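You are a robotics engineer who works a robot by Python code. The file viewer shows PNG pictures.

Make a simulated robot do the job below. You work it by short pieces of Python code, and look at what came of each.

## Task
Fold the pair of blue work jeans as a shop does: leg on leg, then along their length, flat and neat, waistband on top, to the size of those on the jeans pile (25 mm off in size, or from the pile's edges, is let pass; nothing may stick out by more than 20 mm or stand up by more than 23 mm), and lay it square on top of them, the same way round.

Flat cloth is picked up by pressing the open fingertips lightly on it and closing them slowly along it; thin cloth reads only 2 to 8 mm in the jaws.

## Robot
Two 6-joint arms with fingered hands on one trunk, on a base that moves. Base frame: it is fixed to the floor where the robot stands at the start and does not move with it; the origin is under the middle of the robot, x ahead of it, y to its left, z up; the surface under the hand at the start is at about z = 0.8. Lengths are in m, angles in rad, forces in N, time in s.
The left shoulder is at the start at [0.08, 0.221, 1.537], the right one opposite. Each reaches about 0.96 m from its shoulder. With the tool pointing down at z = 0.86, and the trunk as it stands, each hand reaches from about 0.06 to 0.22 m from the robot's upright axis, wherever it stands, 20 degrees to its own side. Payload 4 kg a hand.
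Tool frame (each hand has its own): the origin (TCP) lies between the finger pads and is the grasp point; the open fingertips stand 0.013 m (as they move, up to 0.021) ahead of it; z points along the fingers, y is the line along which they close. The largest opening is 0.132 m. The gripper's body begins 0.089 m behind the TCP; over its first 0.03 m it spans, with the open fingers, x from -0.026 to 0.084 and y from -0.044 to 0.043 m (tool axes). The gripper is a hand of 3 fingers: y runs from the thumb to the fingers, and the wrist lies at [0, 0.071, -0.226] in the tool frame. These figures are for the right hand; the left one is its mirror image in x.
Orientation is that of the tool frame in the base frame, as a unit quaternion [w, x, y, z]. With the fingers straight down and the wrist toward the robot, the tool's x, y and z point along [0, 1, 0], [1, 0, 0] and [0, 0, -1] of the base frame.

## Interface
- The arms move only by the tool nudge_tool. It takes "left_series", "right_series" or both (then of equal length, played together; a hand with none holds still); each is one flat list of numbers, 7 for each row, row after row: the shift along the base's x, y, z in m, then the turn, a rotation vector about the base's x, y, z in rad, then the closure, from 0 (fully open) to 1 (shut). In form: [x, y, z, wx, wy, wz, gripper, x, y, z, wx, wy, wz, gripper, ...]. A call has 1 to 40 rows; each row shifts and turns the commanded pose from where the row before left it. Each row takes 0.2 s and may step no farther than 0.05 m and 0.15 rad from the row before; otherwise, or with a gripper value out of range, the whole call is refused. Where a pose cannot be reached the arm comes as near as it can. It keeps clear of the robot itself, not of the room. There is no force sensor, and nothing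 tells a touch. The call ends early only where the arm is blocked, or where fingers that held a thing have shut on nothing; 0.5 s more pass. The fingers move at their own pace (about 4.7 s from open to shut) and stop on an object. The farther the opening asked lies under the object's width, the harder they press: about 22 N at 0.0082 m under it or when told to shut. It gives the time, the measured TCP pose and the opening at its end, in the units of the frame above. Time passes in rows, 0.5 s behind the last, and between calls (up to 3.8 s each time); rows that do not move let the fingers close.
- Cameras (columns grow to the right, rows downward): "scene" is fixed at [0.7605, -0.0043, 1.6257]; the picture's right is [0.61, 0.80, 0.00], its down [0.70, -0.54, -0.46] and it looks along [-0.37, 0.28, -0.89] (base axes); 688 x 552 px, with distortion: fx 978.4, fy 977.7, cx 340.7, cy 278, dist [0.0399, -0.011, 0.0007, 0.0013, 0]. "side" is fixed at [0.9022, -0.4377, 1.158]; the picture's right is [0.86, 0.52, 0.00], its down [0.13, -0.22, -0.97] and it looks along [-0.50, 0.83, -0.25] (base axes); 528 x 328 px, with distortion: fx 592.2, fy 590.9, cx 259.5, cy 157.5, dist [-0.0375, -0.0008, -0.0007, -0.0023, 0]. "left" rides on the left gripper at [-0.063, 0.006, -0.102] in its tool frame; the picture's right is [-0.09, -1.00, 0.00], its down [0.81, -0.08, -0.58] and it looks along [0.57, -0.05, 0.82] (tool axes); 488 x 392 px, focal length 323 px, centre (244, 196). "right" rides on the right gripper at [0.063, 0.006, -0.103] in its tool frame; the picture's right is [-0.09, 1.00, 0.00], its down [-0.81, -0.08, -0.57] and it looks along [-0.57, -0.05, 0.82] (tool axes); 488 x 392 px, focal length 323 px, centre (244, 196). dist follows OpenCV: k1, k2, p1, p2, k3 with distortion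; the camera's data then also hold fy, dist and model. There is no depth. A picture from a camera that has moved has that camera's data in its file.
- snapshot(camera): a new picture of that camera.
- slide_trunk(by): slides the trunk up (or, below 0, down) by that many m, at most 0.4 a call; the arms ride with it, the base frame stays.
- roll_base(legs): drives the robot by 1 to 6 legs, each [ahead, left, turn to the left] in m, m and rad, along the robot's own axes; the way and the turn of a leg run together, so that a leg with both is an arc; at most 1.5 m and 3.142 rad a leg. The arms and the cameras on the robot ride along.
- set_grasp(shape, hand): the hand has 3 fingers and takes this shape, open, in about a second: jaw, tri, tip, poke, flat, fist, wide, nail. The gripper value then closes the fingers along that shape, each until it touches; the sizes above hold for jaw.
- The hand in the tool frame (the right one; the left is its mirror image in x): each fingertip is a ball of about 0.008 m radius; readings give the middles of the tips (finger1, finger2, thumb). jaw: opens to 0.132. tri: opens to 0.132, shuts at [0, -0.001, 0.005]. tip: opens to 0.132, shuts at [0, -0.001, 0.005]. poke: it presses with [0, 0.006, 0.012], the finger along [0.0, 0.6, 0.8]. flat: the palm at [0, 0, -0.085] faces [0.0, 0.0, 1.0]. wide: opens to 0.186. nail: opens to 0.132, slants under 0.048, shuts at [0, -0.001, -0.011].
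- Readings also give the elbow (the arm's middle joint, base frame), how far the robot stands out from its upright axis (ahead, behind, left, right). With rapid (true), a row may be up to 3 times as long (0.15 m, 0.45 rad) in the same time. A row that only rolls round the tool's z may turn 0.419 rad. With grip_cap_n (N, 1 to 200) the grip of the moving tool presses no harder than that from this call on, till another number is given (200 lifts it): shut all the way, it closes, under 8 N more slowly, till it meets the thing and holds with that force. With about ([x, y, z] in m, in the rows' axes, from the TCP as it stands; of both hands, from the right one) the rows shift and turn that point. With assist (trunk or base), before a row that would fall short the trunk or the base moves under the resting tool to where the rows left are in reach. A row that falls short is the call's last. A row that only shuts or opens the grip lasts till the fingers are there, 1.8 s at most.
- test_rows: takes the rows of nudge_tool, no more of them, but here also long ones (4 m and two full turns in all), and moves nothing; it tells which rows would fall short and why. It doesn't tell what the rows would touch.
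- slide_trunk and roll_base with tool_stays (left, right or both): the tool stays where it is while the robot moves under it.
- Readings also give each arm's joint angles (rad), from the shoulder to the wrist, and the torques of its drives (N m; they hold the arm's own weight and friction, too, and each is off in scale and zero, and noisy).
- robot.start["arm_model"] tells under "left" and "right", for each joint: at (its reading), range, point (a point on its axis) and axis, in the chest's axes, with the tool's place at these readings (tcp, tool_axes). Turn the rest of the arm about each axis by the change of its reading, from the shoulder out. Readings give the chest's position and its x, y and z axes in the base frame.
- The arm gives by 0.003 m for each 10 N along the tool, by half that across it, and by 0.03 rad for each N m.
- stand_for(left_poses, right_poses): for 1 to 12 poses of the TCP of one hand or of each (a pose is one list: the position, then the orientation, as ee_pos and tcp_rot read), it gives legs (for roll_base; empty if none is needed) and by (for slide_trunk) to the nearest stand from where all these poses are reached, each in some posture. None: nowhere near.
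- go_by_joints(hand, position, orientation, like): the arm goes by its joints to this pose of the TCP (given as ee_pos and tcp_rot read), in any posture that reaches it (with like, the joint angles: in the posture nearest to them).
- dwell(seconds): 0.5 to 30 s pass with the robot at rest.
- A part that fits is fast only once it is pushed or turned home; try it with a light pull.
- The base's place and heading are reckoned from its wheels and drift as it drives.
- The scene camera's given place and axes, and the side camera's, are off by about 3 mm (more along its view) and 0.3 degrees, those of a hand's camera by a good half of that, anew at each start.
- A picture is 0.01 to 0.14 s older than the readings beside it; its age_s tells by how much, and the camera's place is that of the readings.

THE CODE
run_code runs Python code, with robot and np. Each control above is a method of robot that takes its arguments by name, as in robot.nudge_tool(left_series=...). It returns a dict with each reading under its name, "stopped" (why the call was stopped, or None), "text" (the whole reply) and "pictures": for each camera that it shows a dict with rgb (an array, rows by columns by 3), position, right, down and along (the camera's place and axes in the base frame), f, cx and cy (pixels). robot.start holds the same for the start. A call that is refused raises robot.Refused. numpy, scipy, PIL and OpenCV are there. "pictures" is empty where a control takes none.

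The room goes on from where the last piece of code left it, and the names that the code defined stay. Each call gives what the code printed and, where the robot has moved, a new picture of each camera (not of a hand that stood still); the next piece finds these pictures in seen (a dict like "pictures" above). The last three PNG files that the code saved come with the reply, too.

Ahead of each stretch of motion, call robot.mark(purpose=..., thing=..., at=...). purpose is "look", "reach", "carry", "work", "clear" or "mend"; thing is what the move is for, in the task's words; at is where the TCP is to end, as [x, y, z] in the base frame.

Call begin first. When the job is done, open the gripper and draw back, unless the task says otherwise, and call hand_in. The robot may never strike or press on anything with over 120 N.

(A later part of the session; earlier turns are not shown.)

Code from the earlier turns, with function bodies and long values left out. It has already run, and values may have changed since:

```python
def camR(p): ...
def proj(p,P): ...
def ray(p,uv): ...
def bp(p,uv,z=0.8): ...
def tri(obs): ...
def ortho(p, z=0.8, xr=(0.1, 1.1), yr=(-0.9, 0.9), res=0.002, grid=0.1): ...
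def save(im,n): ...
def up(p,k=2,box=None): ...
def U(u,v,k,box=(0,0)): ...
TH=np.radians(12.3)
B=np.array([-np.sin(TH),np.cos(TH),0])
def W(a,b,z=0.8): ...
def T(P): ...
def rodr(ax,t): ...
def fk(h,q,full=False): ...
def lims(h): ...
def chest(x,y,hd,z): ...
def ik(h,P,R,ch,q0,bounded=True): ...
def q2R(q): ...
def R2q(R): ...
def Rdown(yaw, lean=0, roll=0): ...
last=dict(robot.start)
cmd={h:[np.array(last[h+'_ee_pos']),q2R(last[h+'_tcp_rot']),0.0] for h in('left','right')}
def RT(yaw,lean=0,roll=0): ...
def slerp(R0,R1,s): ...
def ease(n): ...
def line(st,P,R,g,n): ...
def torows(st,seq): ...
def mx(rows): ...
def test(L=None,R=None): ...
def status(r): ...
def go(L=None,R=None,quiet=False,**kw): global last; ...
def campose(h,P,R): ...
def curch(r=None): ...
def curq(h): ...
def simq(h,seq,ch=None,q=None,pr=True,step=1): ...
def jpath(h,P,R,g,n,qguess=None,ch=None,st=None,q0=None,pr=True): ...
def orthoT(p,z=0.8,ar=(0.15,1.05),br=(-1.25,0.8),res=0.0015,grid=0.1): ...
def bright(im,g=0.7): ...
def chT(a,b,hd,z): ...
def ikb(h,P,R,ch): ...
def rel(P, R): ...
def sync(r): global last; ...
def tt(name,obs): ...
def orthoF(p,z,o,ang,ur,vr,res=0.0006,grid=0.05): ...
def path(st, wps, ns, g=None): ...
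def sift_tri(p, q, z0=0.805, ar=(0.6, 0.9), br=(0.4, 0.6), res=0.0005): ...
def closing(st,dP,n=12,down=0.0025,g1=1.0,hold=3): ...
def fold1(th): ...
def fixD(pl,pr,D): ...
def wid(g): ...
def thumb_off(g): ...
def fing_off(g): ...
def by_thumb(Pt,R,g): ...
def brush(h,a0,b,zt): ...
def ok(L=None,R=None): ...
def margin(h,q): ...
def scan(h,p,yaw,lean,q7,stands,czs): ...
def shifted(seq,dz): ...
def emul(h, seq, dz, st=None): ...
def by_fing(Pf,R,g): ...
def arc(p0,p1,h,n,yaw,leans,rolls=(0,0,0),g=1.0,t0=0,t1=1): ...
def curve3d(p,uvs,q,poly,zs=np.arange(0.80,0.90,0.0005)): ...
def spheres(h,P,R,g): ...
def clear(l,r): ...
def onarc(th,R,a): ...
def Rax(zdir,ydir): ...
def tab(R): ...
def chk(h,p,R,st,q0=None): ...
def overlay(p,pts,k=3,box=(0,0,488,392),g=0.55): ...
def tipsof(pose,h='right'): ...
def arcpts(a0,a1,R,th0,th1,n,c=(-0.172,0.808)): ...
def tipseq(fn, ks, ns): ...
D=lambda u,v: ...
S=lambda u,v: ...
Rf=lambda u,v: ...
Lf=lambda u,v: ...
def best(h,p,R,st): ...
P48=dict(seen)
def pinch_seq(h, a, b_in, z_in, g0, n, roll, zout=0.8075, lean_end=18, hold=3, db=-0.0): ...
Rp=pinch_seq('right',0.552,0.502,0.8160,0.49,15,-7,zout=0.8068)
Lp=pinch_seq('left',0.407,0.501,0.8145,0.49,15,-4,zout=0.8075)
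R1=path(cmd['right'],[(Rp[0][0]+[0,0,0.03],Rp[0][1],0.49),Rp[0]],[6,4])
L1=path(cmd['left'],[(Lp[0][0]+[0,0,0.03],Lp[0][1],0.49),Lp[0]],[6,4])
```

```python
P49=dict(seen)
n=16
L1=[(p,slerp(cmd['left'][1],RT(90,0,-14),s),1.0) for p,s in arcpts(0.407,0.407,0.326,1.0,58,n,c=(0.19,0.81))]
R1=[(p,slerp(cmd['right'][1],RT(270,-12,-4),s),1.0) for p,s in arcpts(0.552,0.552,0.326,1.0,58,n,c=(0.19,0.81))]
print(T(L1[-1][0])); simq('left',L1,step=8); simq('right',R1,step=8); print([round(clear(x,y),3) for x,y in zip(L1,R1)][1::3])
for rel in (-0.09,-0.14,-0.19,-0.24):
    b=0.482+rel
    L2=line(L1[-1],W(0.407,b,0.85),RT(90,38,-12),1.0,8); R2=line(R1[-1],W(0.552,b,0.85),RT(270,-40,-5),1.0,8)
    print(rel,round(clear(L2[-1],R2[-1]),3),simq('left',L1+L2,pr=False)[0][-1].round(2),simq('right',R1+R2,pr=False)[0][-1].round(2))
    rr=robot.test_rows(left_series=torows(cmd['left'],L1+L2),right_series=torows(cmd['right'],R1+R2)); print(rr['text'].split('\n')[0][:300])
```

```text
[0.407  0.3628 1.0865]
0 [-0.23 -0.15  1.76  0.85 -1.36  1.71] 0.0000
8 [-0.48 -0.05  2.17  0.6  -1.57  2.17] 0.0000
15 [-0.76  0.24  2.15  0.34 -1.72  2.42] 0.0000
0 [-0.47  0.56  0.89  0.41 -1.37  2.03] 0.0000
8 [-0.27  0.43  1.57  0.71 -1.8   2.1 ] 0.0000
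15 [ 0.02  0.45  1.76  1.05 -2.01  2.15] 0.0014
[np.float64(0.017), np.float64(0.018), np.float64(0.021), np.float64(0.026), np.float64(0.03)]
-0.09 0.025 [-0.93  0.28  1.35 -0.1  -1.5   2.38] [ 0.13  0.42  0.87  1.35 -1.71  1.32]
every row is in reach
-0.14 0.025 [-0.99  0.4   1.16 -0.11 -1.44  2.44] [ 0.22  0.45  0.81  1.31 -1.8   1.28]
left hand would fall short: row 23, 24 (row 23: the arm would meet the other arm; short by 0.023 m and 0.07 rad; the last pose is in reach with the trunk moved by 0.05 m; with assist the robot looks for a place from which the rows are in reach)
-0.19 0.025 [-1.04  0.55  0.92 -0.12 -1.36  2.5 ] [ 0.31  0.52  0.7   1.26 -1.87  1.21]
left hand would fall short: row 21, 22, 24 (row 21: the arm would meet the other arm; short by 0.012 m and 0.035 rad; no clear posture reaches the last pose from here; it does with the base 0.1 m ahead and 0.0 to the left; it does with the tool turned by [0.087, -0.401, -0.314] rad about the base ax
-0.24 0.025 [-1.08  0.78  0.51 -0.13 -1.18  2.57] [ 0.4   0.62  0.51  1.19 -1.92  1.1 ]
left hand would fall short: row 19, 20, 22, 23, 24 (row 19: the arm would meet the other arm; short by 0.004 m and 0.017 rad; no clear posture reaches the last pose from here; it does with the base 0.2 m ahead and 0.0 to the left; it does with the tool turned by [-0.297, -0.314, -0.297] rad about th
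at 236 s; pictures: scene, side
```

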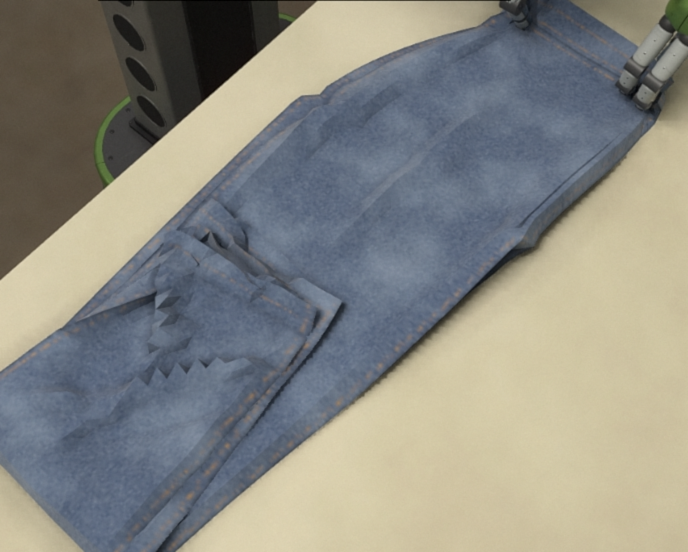

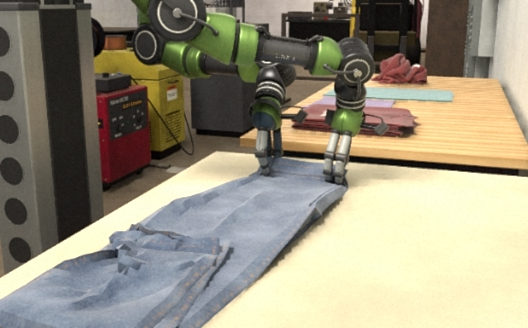

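```python
n=15
L1=[(p,slerp(cmd['left'][1],RT(90,-4,-14),s),1.0) for p,s in arcpts(0.407,0.407,0.326,1.0,51,n,c=(0.19,0.81))]
R1=[(p,slerp(cmd['right'][1],RT(270,-8,-3),s),1.0) for p,s in arcpts(0.552,0.552,0.326,1.0,51,n,c=(0.19,0.81))]
print(T(L1[-1][0])); simq('right',R1,step=20)
if ok(L1,R1):
    robot.mark(purpose='work',thing='waistband of the jeans',at=list(R1[-1][0]))
    r=go(L1,R1)
```

```text
[0.407  0.3952 1.0633]
0 [-0.47  0.56  0.89  0.41 -1.37  2.03] 0.0000
14 [-0.08  0.43  1.75  0.93 -1.95  2.13] 0.0000
L 15 (np.float64(0.0243), np.float64(0.018))
R 15 (np.float64(0.0243), np.float64(0.039))
every row is in reach
t 240.7 stopped None base [-0.1076, 0.4701, 0.211] chest [-0.102, 0.4699, 1.4393]
left abz [0.4076 0.3949 1.0631] err [ 0.0006 -0.0002 -0.0002] rot [0.    0.004 0.003] w 0.0101 q [-0.674, 0.101, 0.0, 2.227, 0.435, -1.628, 2.36] 
   tq [-1.1, 9.55, -0.12, 5.89, 0.24, 0.27, -0.15] tips [[-0.0123, 0.008, 0.0028], [0.012, 0.0071, 0.0036], [0.0001, -0.0059, 0.0007]]
right abz [0.5522 0.3941 1.0626] err [ 0.0002 -0.0011 -0.0007] rot [ 0.001  0.002 -0.005] w 0.0079 q [-0.075, 0.414, 0.0, 1.772, 0.932, -1.953, 2.133] 
   tq [0.71, 22.92, -0.5, 7.17, 0.35, 0.7, -0.21] tips [[0.0121, 0.0105, 0.0045], [-0.0119, 0.0106, 0.0042], [0.0002, -0.0067, 0.0018]]
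at 241 s; pictures: scene, right, left, side
```

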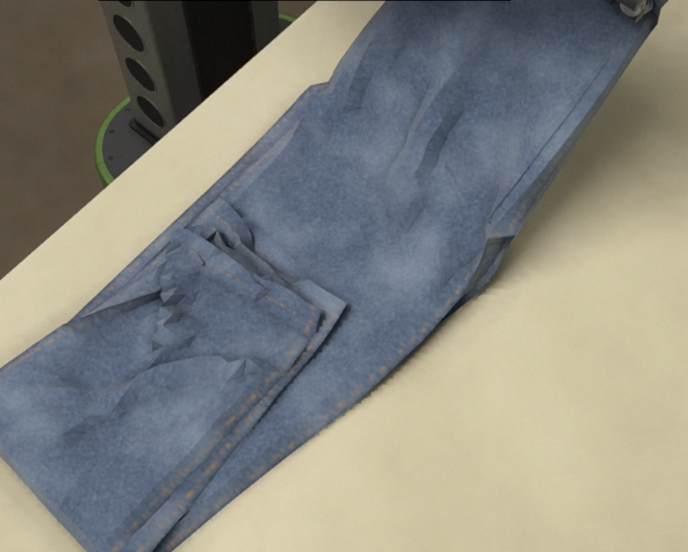

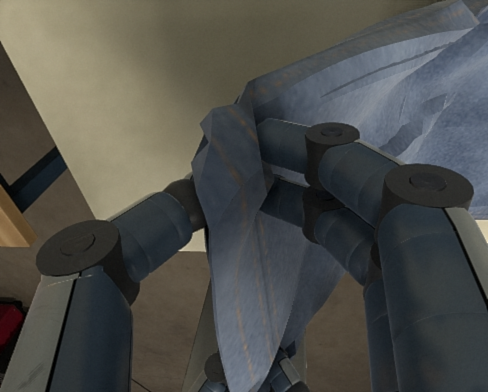

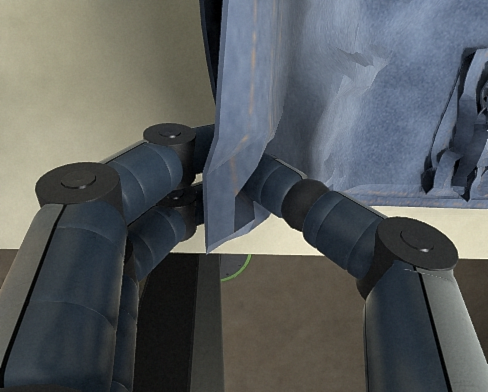

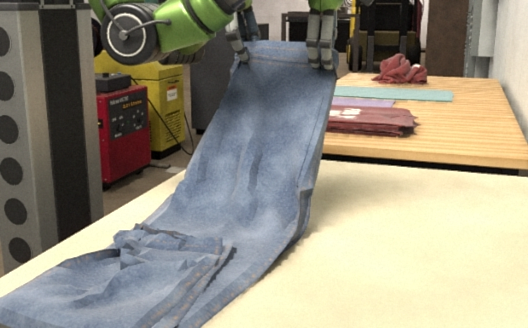

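```python
P50=dict(seen)
save(bright(np.hstack([up(P50['right'],3,(130,60,400,392)),up(P50['left'],3,(130,0,400,332))]),0.55),'h.png')
save(np.vstack([orthoT(P48['scene'],0.815,(0.25,0.65),(-0.25,0.45),0.0008,0.05),orthoT(P50['scene'],0.815,(0.25,0.65),(-0.25,0.45),0.0008,0.05)]),'s.png')
save(bright(up(P50['side'],4,(80,0,380,280))),'d.png')
```

```text
at 241 s; pictures: h.png, s.png, d.png
```

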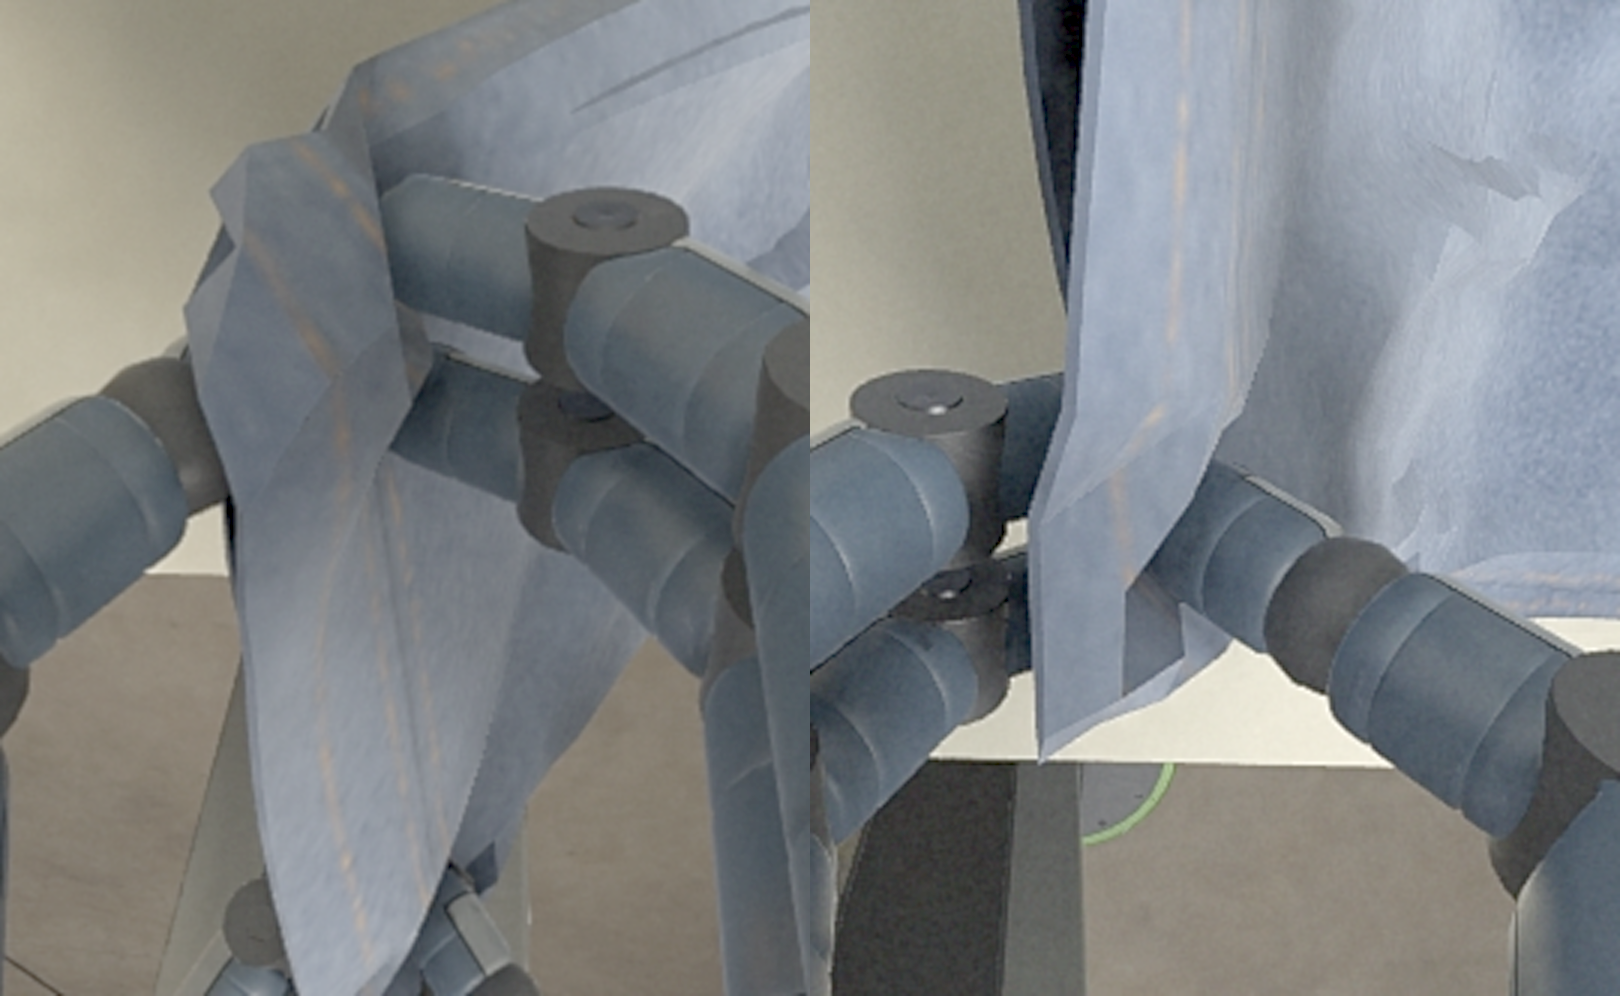

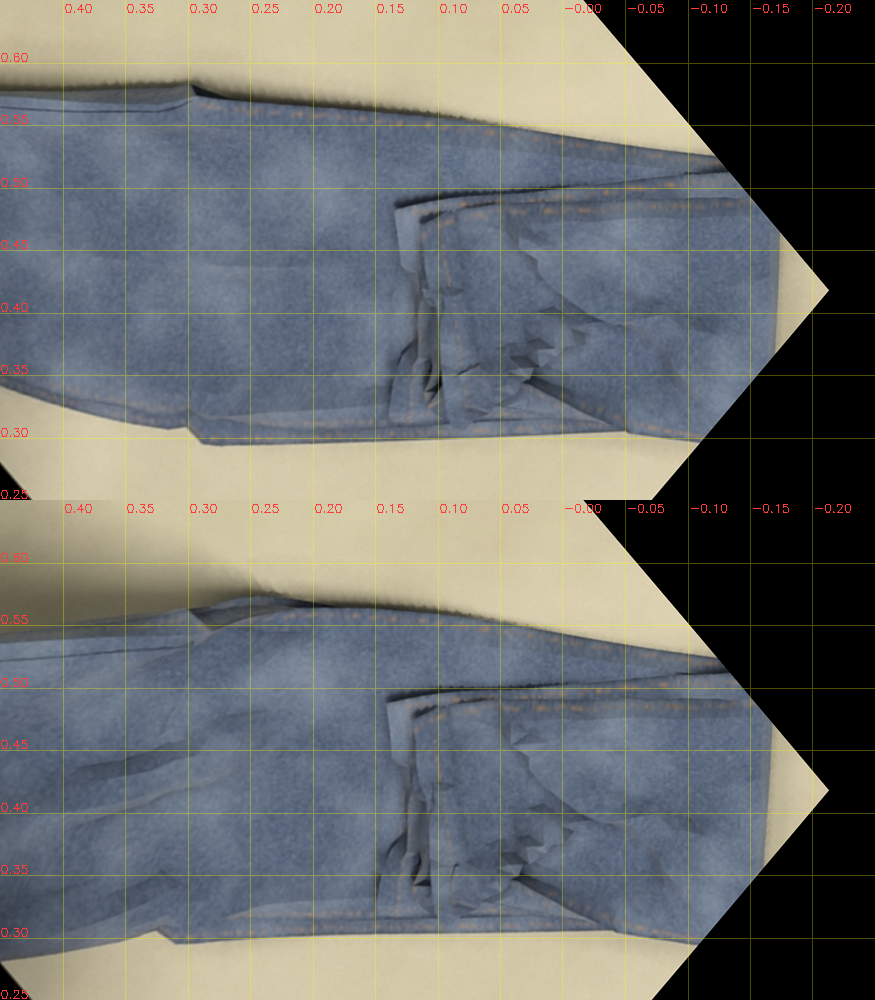

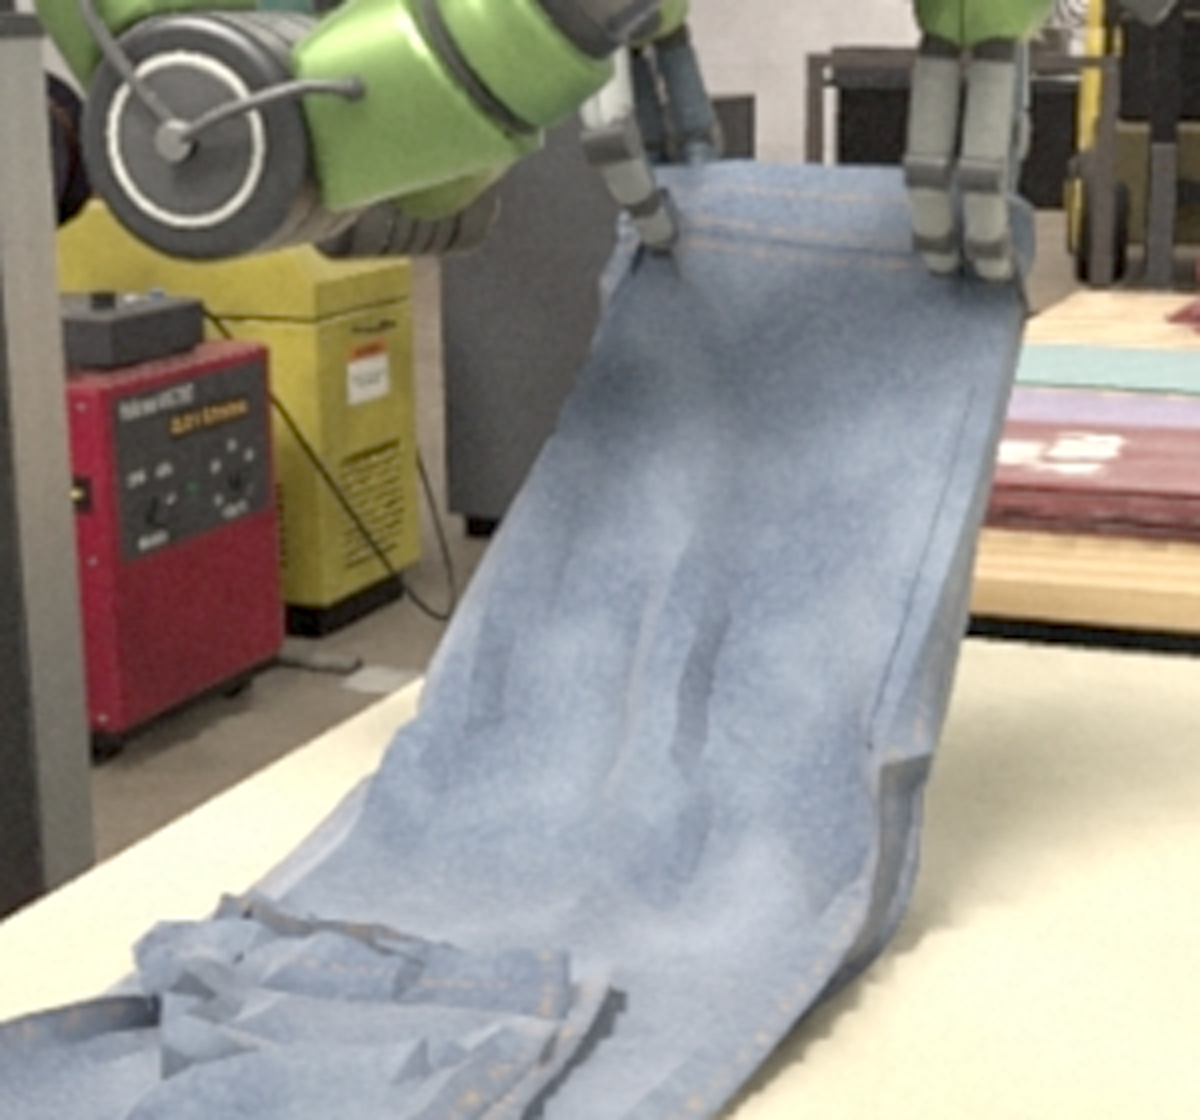

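```python
robot.mark(purpose='work',thing='waistband of the jeans',at=list(cmd['right'][0]-0.385*B))
hd=last['robot x, y, heading'][2]
r=robot.roll_base(legs=[[float(-0.385*np.sin(TH-hd)*-1),-0.385,0.0]]); sync(r); print(r['stopped'])
if not r['stopped']:
    r=robot.roll_base(legs=[[0.0,-0.14,0.0]],tool_stays='both'); sync(r); status(r); print(r['stopped'])
print(T(np.r_[r['robot x, y, heading'][:2],0]))
```

```text
None
t 247.5 stopped None base [-0.0007, -0.044, 0.211] chest [0.004, -0.0392, 1.4393]
left abz [0.4039 0.0166 1.0633] err [0. 0. 0.] rot [0. 0. 0.] w 0.0097 q [-0.281, -0.058, 0.0, 2.414, 0.677, -1.801, 2.133] 
   tq [-0.93, 6.24, -0.1, 5.68, 0.36, 0.37, -0.12] tips [[-0.0123, 0.008, 0.0028], [0.012, 0.0071, 0.0036], [0.0001, -0.0059, 0.0007]]
right abz [0.548  0.0164 1.0621] err [0. 0. 0.] rot [0. 0. 0.] w 0.0068 q [-0.349, 0.482, 0.0, 1.656, 0.812, -1.751, 2.248] 
   tq [1.4, 25.6, -0.28, 7.32, 0.15, 0.42, -0.11] tips [[0.0116, 0.0098, 0.0053], [-0.0119, 0.0106, 0.0042], [0.0002, -0.0067, 0.0018]]
None
[-0.0101 -0.0428  0.    ]
at 248 s; pictures: scene, right, left, side
```

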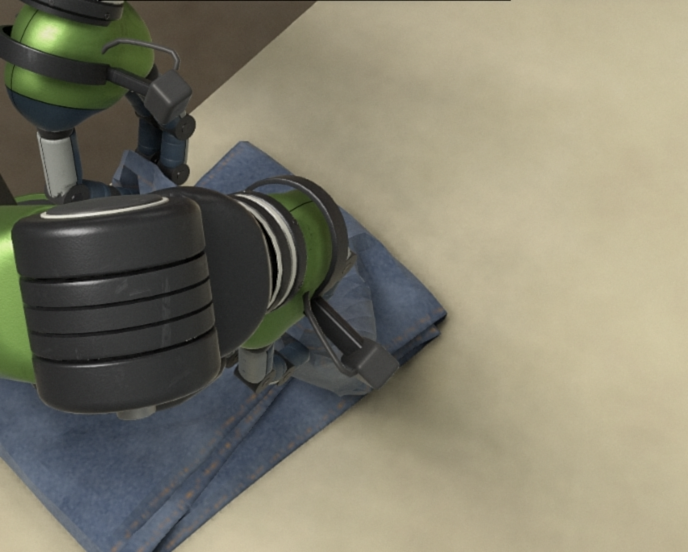

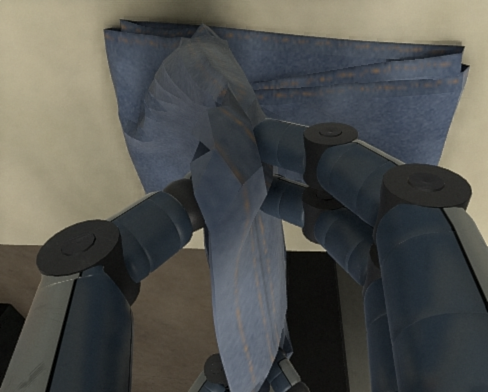

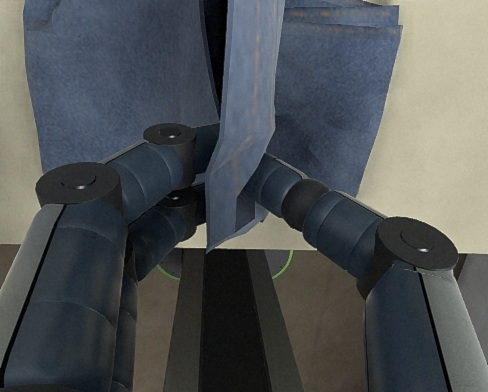

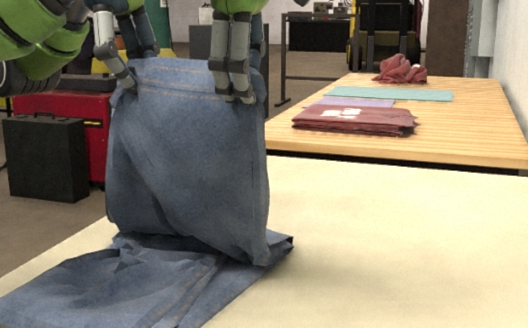

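```python
P51=dict(seen)
a=orthoT(P51['right'],0.815,(0.25,0.65),(-0.25,0.28),0.0006,0.05); b=orthoT(P51['left'],0.815,(0.25,0.65),(-0.25,0.28),0.0006,0.05); c=orthoT(P51['scene'],0.815,(0.25,0.65),(-0.25,0.28),0.0006,0.05)
save(bright(np.vstack([np.hstack([a,b]),np.hstack([c,c*0])]),0.65),'o.png')
save(bright(up(P51['side'],4,(0,40,320,328))),'d.png')
```

```text
at 248 s; pictures: o.png, d.png
```

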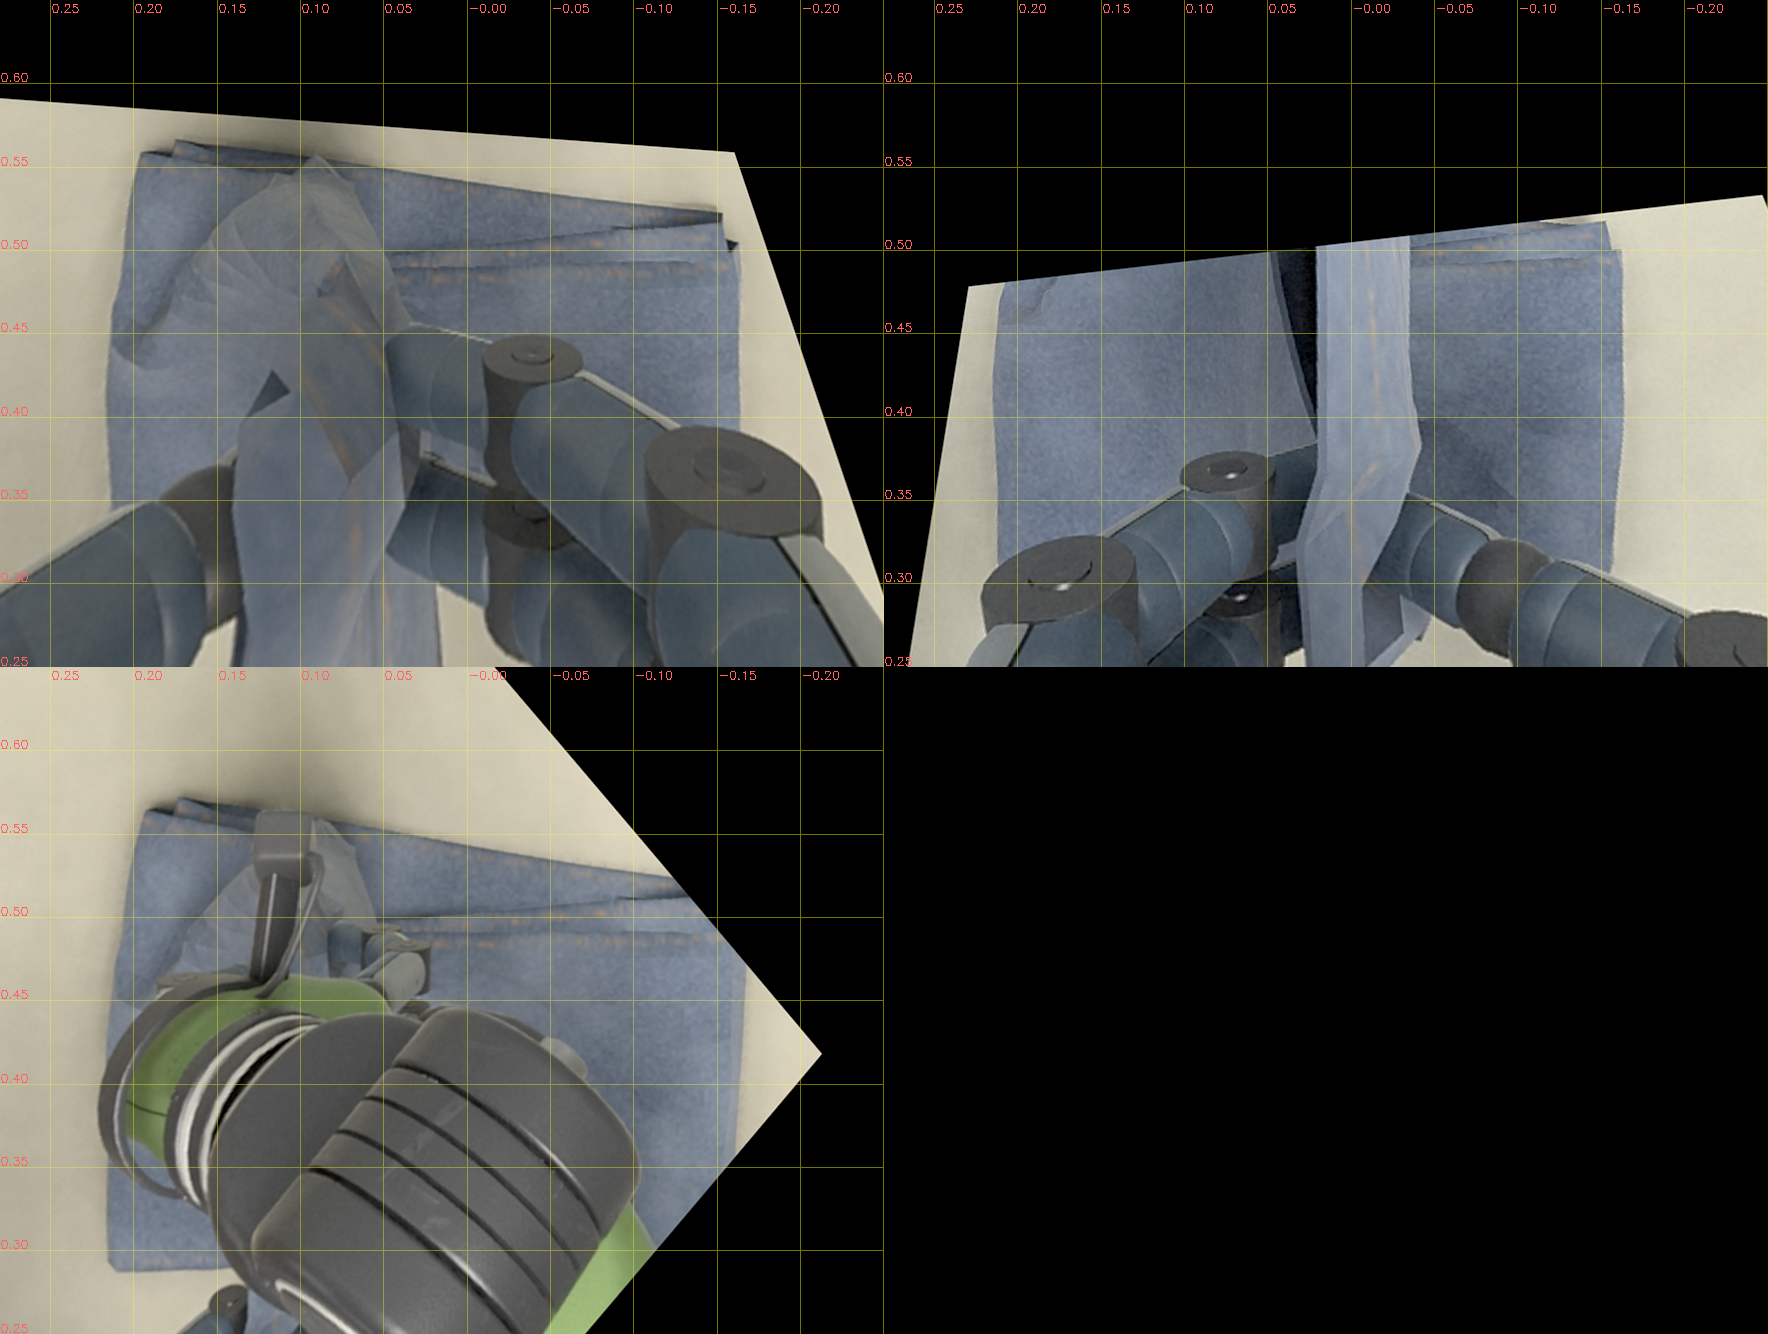

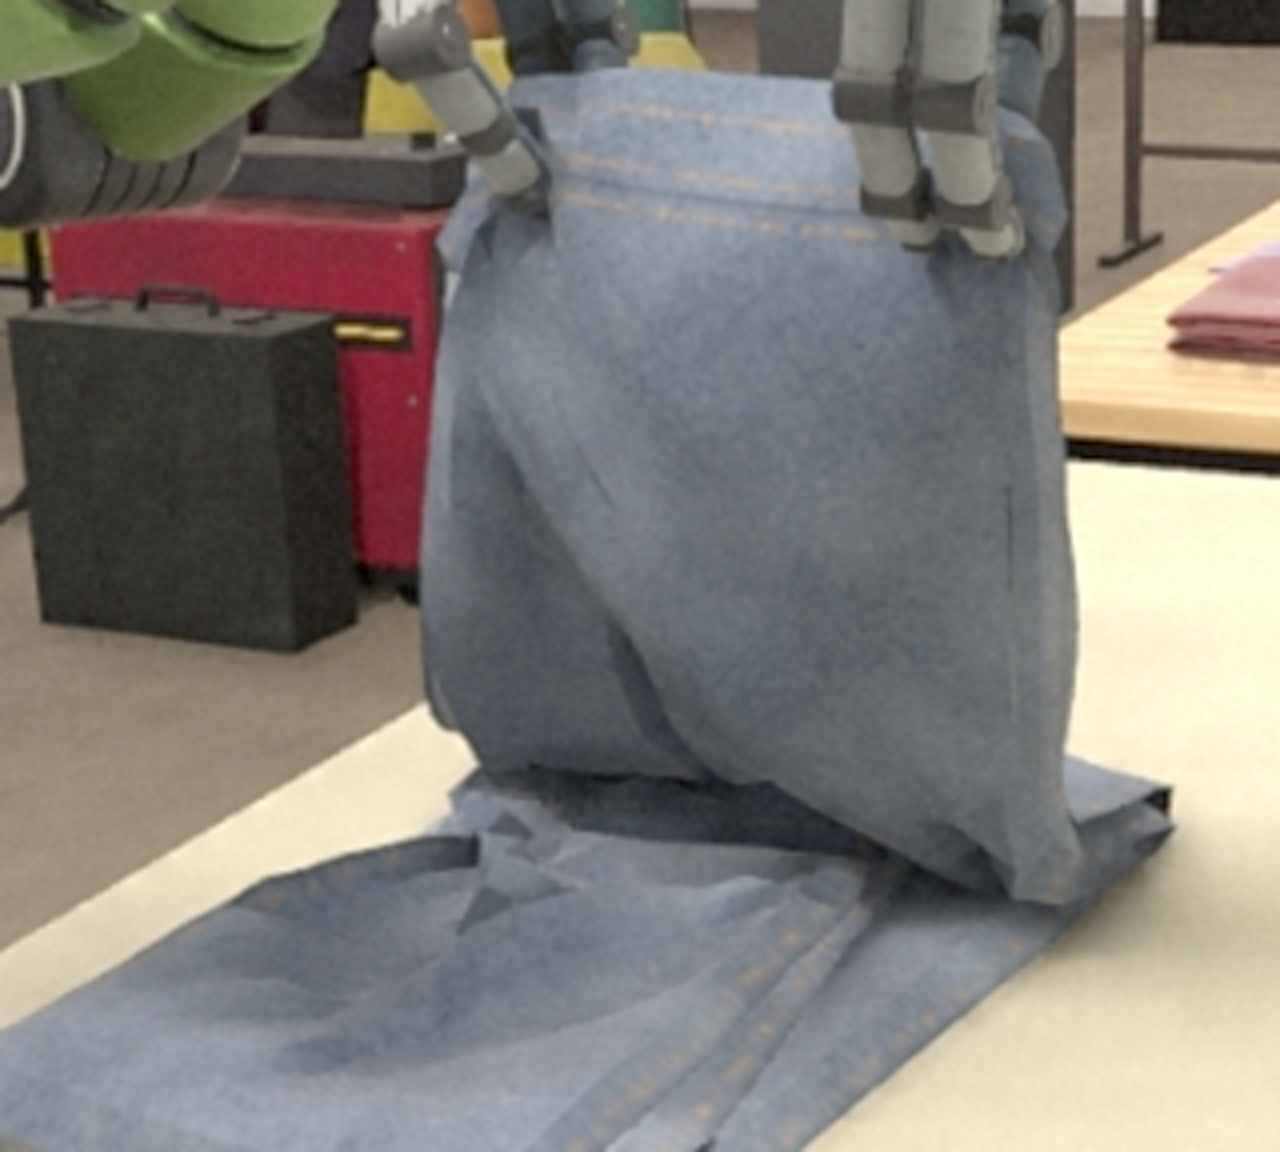

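```python
L1=path(cmd['left'],[(W(0.406,-0.062,1.005),RT(90,14,-14),1.0),(W(0.407,-0.118,0.915),RT(90,30,-13),1.0),(W(0.407,-0.132,0.855),RT(90,38,-12),1.0)],[6,6,6])
R1=path(cmd['right'],[(W(0.550,-0.062,1.003),RT(270,-20,-4),1.0),(W(0.551,-0.118,0.911),RT(270,-33,-5),1.0),(W(0.552,-0.132,0.848),RT(270,-40,-5),1.0)],[6,6,6])
simq('left',L1,step=9); simq('right',R1,step=9)
if ok(L1,R1):
    robot.mark(purpose='work',thing='waistband of the jeans',at=list(R1[-1][0]))
    r=go(L1,R1)
```

```text
0 [-0.36 -0.03  2.37  0.6  -1.8   2.15] 0.0000
9 [-0.83  0.15  1.83  0.05 -1.65  2.29] 0.0000
17 [-0.93  0.29  1.34 -0.1  -1.5   2.37] 0.0000
0 [-0.31  0.47  1.65  0.86 -1.74  2.21] 0.0000
9 [ 0.02  0.32  1.39  1.21 -1.71  1.75] 0.0000
17 [ 0.13  0.43  0.84  1.34 -1.71  1.31] 0.0000
L 18 (np.float64(0.0196), np.float64(0.052))
R 18 (np.float64(0.0199), np.float64(0.038))
every row is in reach
t 251.7 stopped None base [-0.0007, -0.044, 0.211] chest [0.0044, -0.0419, 1.4393]
left abz [ 0.4068 -0.1336  0.8554] err [-0.0002 -0.0016  0.0004] rot [-0.001 -0.001 -0.007] w 0.0097 q [-0.942, 0.283, 0.0, 1.353, -0.105, -1.501, 2.377] 
   tq [-0.46, 12.15, 0.13, 5.79, 0.03, -0.36, -0.02] tips [[-0.012, 0.0091, 0.0031], [0.012, 0.0071, 0.0036], [-0.0002, -0.0046, -0.0003]]
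right abz [ 0.5511 -0.134   0.8491] err [-0.0009 -0.002   0.0011] rot [-0.001  0.002 -0.002] w 0.0047 q [0.138, 0.412, 0.0, 0.871, 1.344, -1.717, 1.316] 
   tq [-0.27, 22.6, -0.1, 7.52, 0.6, 0.33, -0.26] tips [[0.0123, 0.009, 0.0039], [-0.0114, 0.0078, 0.0042], [0.0002, -0.0054, 0.0022]]
at 252 s; pictures: scene, right, left, side
```

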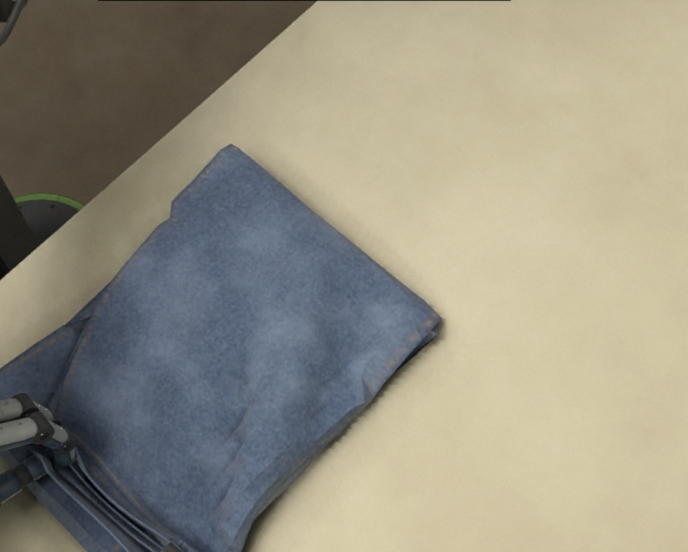

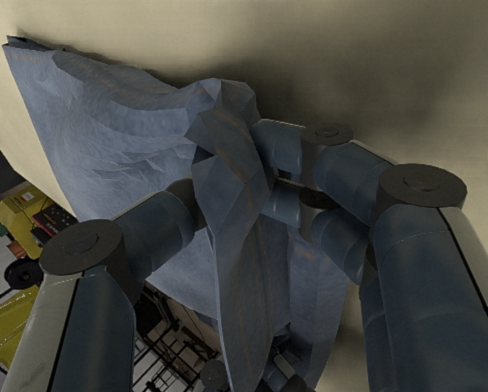

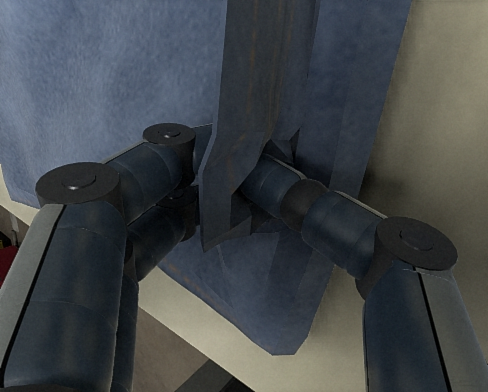

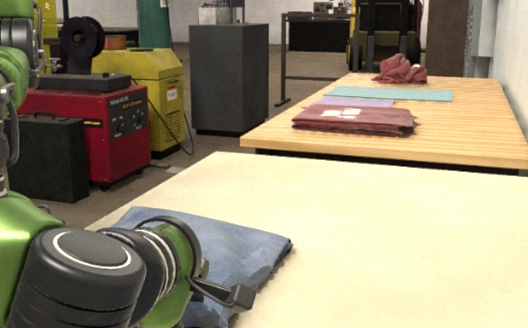

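```python
P52=dict(seen)
a=orthoT(P52['right'],0.815,(0.25,0.65),(-0.25,0.28),0.0006,0.05); b=orthoT(P52['left'],0.812,(0.25,0.65),(-0.25,0.28),0.0006,0.05); c=orthoT(P52['scene'],0.82,(0.25,0.65),(-0.25,0.28),0.0006,0.05)
save(bright(np.vstack([np.hstack([a,b]),np.hstack([c,c*0])]),0.6),'o.png')
save(bright(up(P52['scene'],4,(0,330,300,552))),'s.png')
```

```text
at 252 s; pictures: o.png, s.png
```

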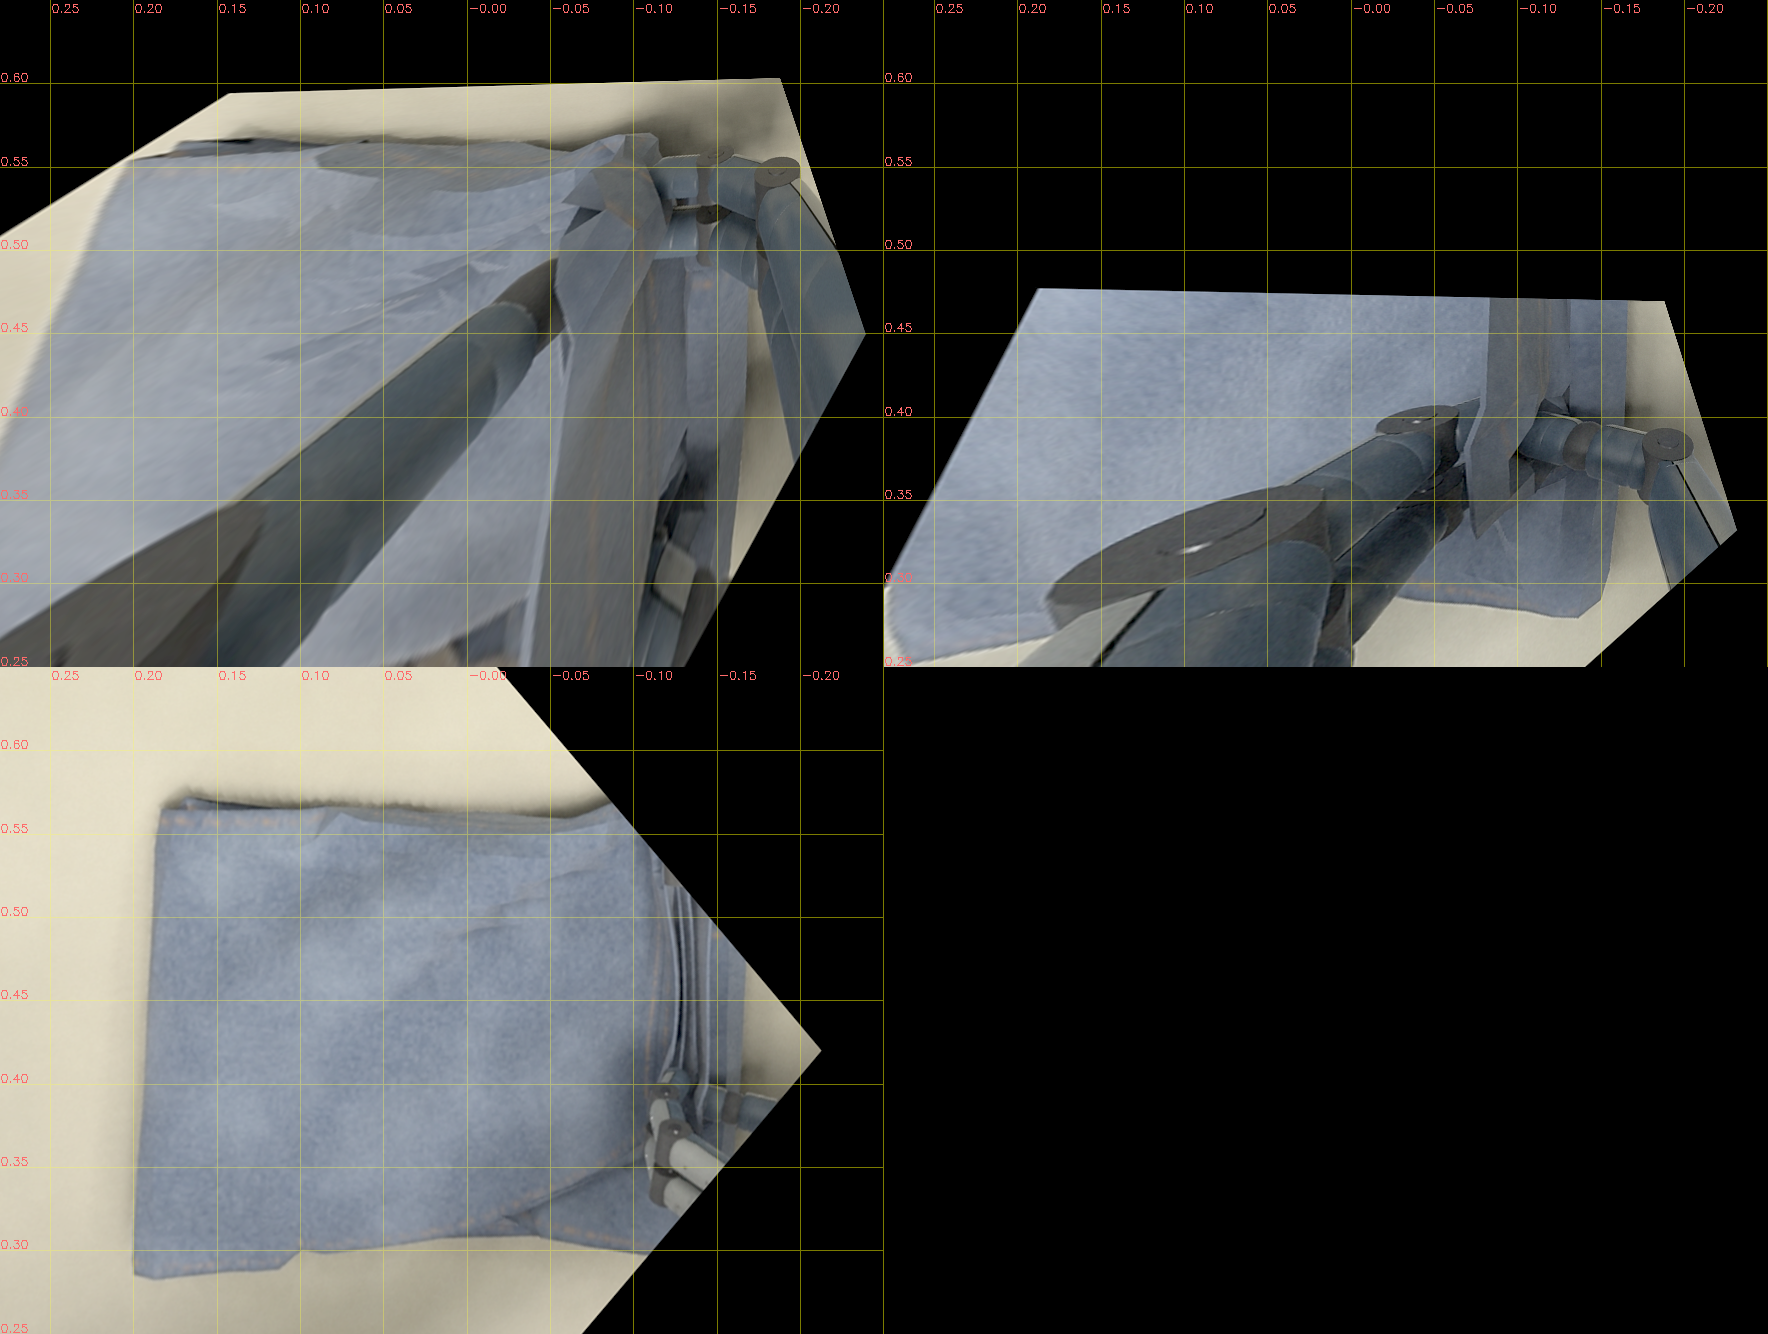

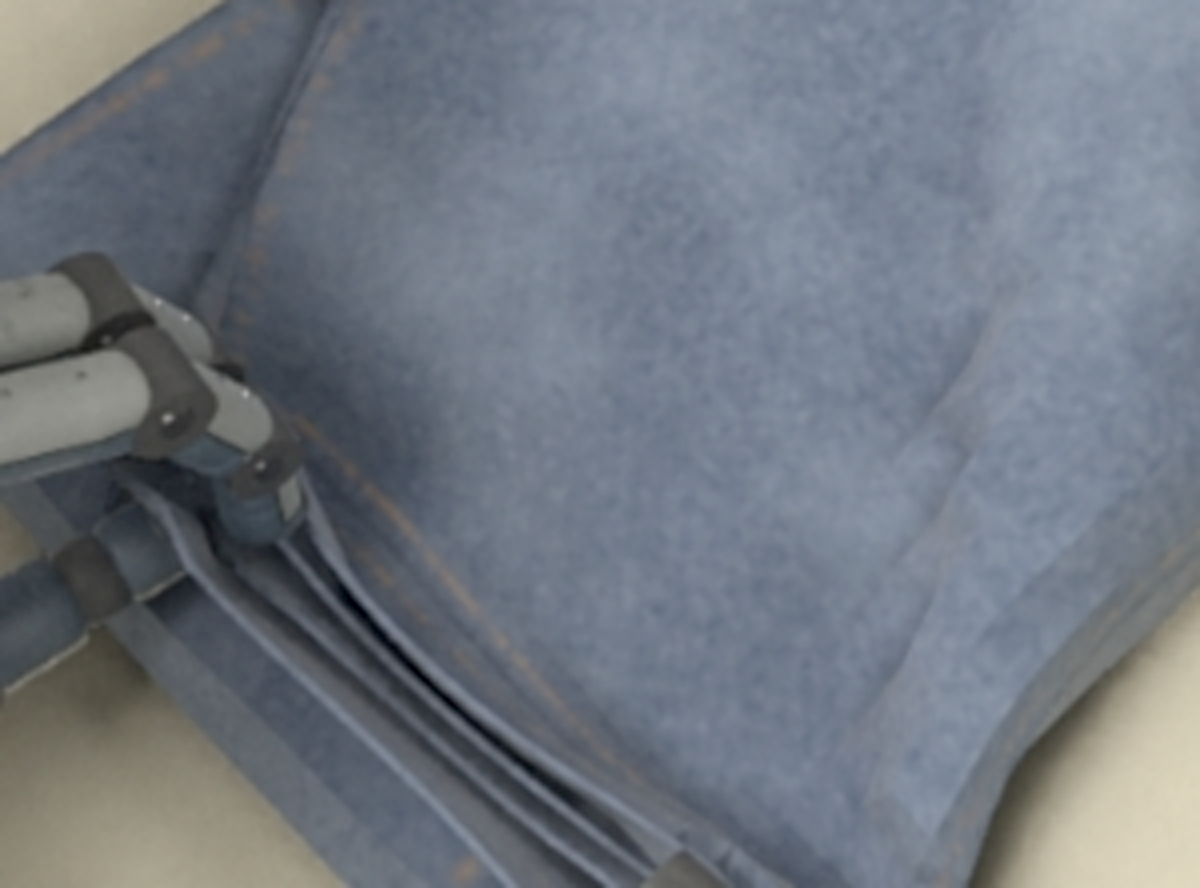

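```python
Lf_=cmd['left'][0]+cmd['left'][1]@fing_off(0.93); Rt_=cmd['right'][0]+cmd['right'][1]@thumb_off(0.95)
print(T(Lf_),T(Rt_))
L1=tipseq(by_fing,[(Lf_,cmd['left'][1],0.93),(W(0.407,-0.120,0.855),RT(90,12,-10),0.76),(W(0.407,-0.130,0.849),RT(90,-5,-7),0.68),(W(0.405,-0.175,0.846),RT(90,-8,-7),0.66),(W(0.403,-0.20,0.842),RT(90,-8,-7),0.66),(W(0.40,-0.205,0.93),RT(90,0,-12),0.5)],[5,3,5,3,6])
R1=tipseq(by_thumb,[(Rt_,cmd['right'][1],0.95),(W(0.552,-0.120,0.846),RT(270,-14,-6),0.78),(W(0.552,-0.130,0.833),RT(270,5,-7),0.68),(W(0.553,-0.175,0.829),RT(270,8,-7),0.66),(W(0.553,-0.20,0.829),RT(270,8,-7),0.66),(W(0.56,-0.205,0.93),RT(270,-10,-5),0.5)],[5,3,5,3,6])
simq('left',L1,step=7); simq('right',R1,step=7); print([round(clear(x,y),3) for x,y in zip(L1,R1)][::3])
print(ok(L1,R1))
```

```text
[ 0.408  -0.119   0.8589] [ 0.5517 -0.12    0.8529]
0 [-0.91  0.25  1.42 -0.04 -1.47  2.36] 0.0000
7 [-0.67  0.03  1.68  0.57 -1.15  2.12] 0.0000
14 [-0.78  0.12  1.54  0.58 -1.02  2.17] 0.0000
21 [-0.9   0.21  1.7   0.3  -1.24  2.4 ] 0.0000
0 [ 0.11  0.4   0.94  1.27 -1.68  1.38] 0.0000
7 [-0.11  0.37  1.22  0.62 -1.62  1.75] 0.0000
14 [-0.    0.36  1.23  0.56 -1.68  1.66] 0.0000
21 [ 0.18  0.39  1.39  0.9  -1.91  1.67] 0.0000
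[np.float64(0.025), np.float64(0.024), np.float64(0.02), np.float64(0.019), np.float64(0.021), np.float64(0.023), np.float64(0.033), np.float64(0.044)]
L 22 (np.float64(0.0233), np.float64(0.1))
R 22 (np.float64(0.0246), np.float64(0.111))
left hand would fall short: row 22 (row 22: the arm would meet the other arm; short by 0.015 m and 0.017 rad; the last pose is in reach with the trunk moved by 0.1 m; with assist the robot looks for a place from which the rows are in reach)
left hand would fall short: row 22 (row 22: the arm would meet the other arm; short by 0.015 m and 0.017 rad; the last pose is in reach with the trunk moved by 0.1 m; with assist the robot looks for a place from which the rows are in reach)
left fingertips at the last pose, as now bent (base frame): [[0.453, -0.145, 0.935], [0.43, -0.151, 0.929], [0.443, -0.162, 0.935]]
right fingertips at the last pose, as now bent (base frame): [[0.613, -0.127, 0.92], [0.589, -0.131, 0.923], [0.598, -0.116, 0.926]]
False
at 252 s; pictures: scene, side
```

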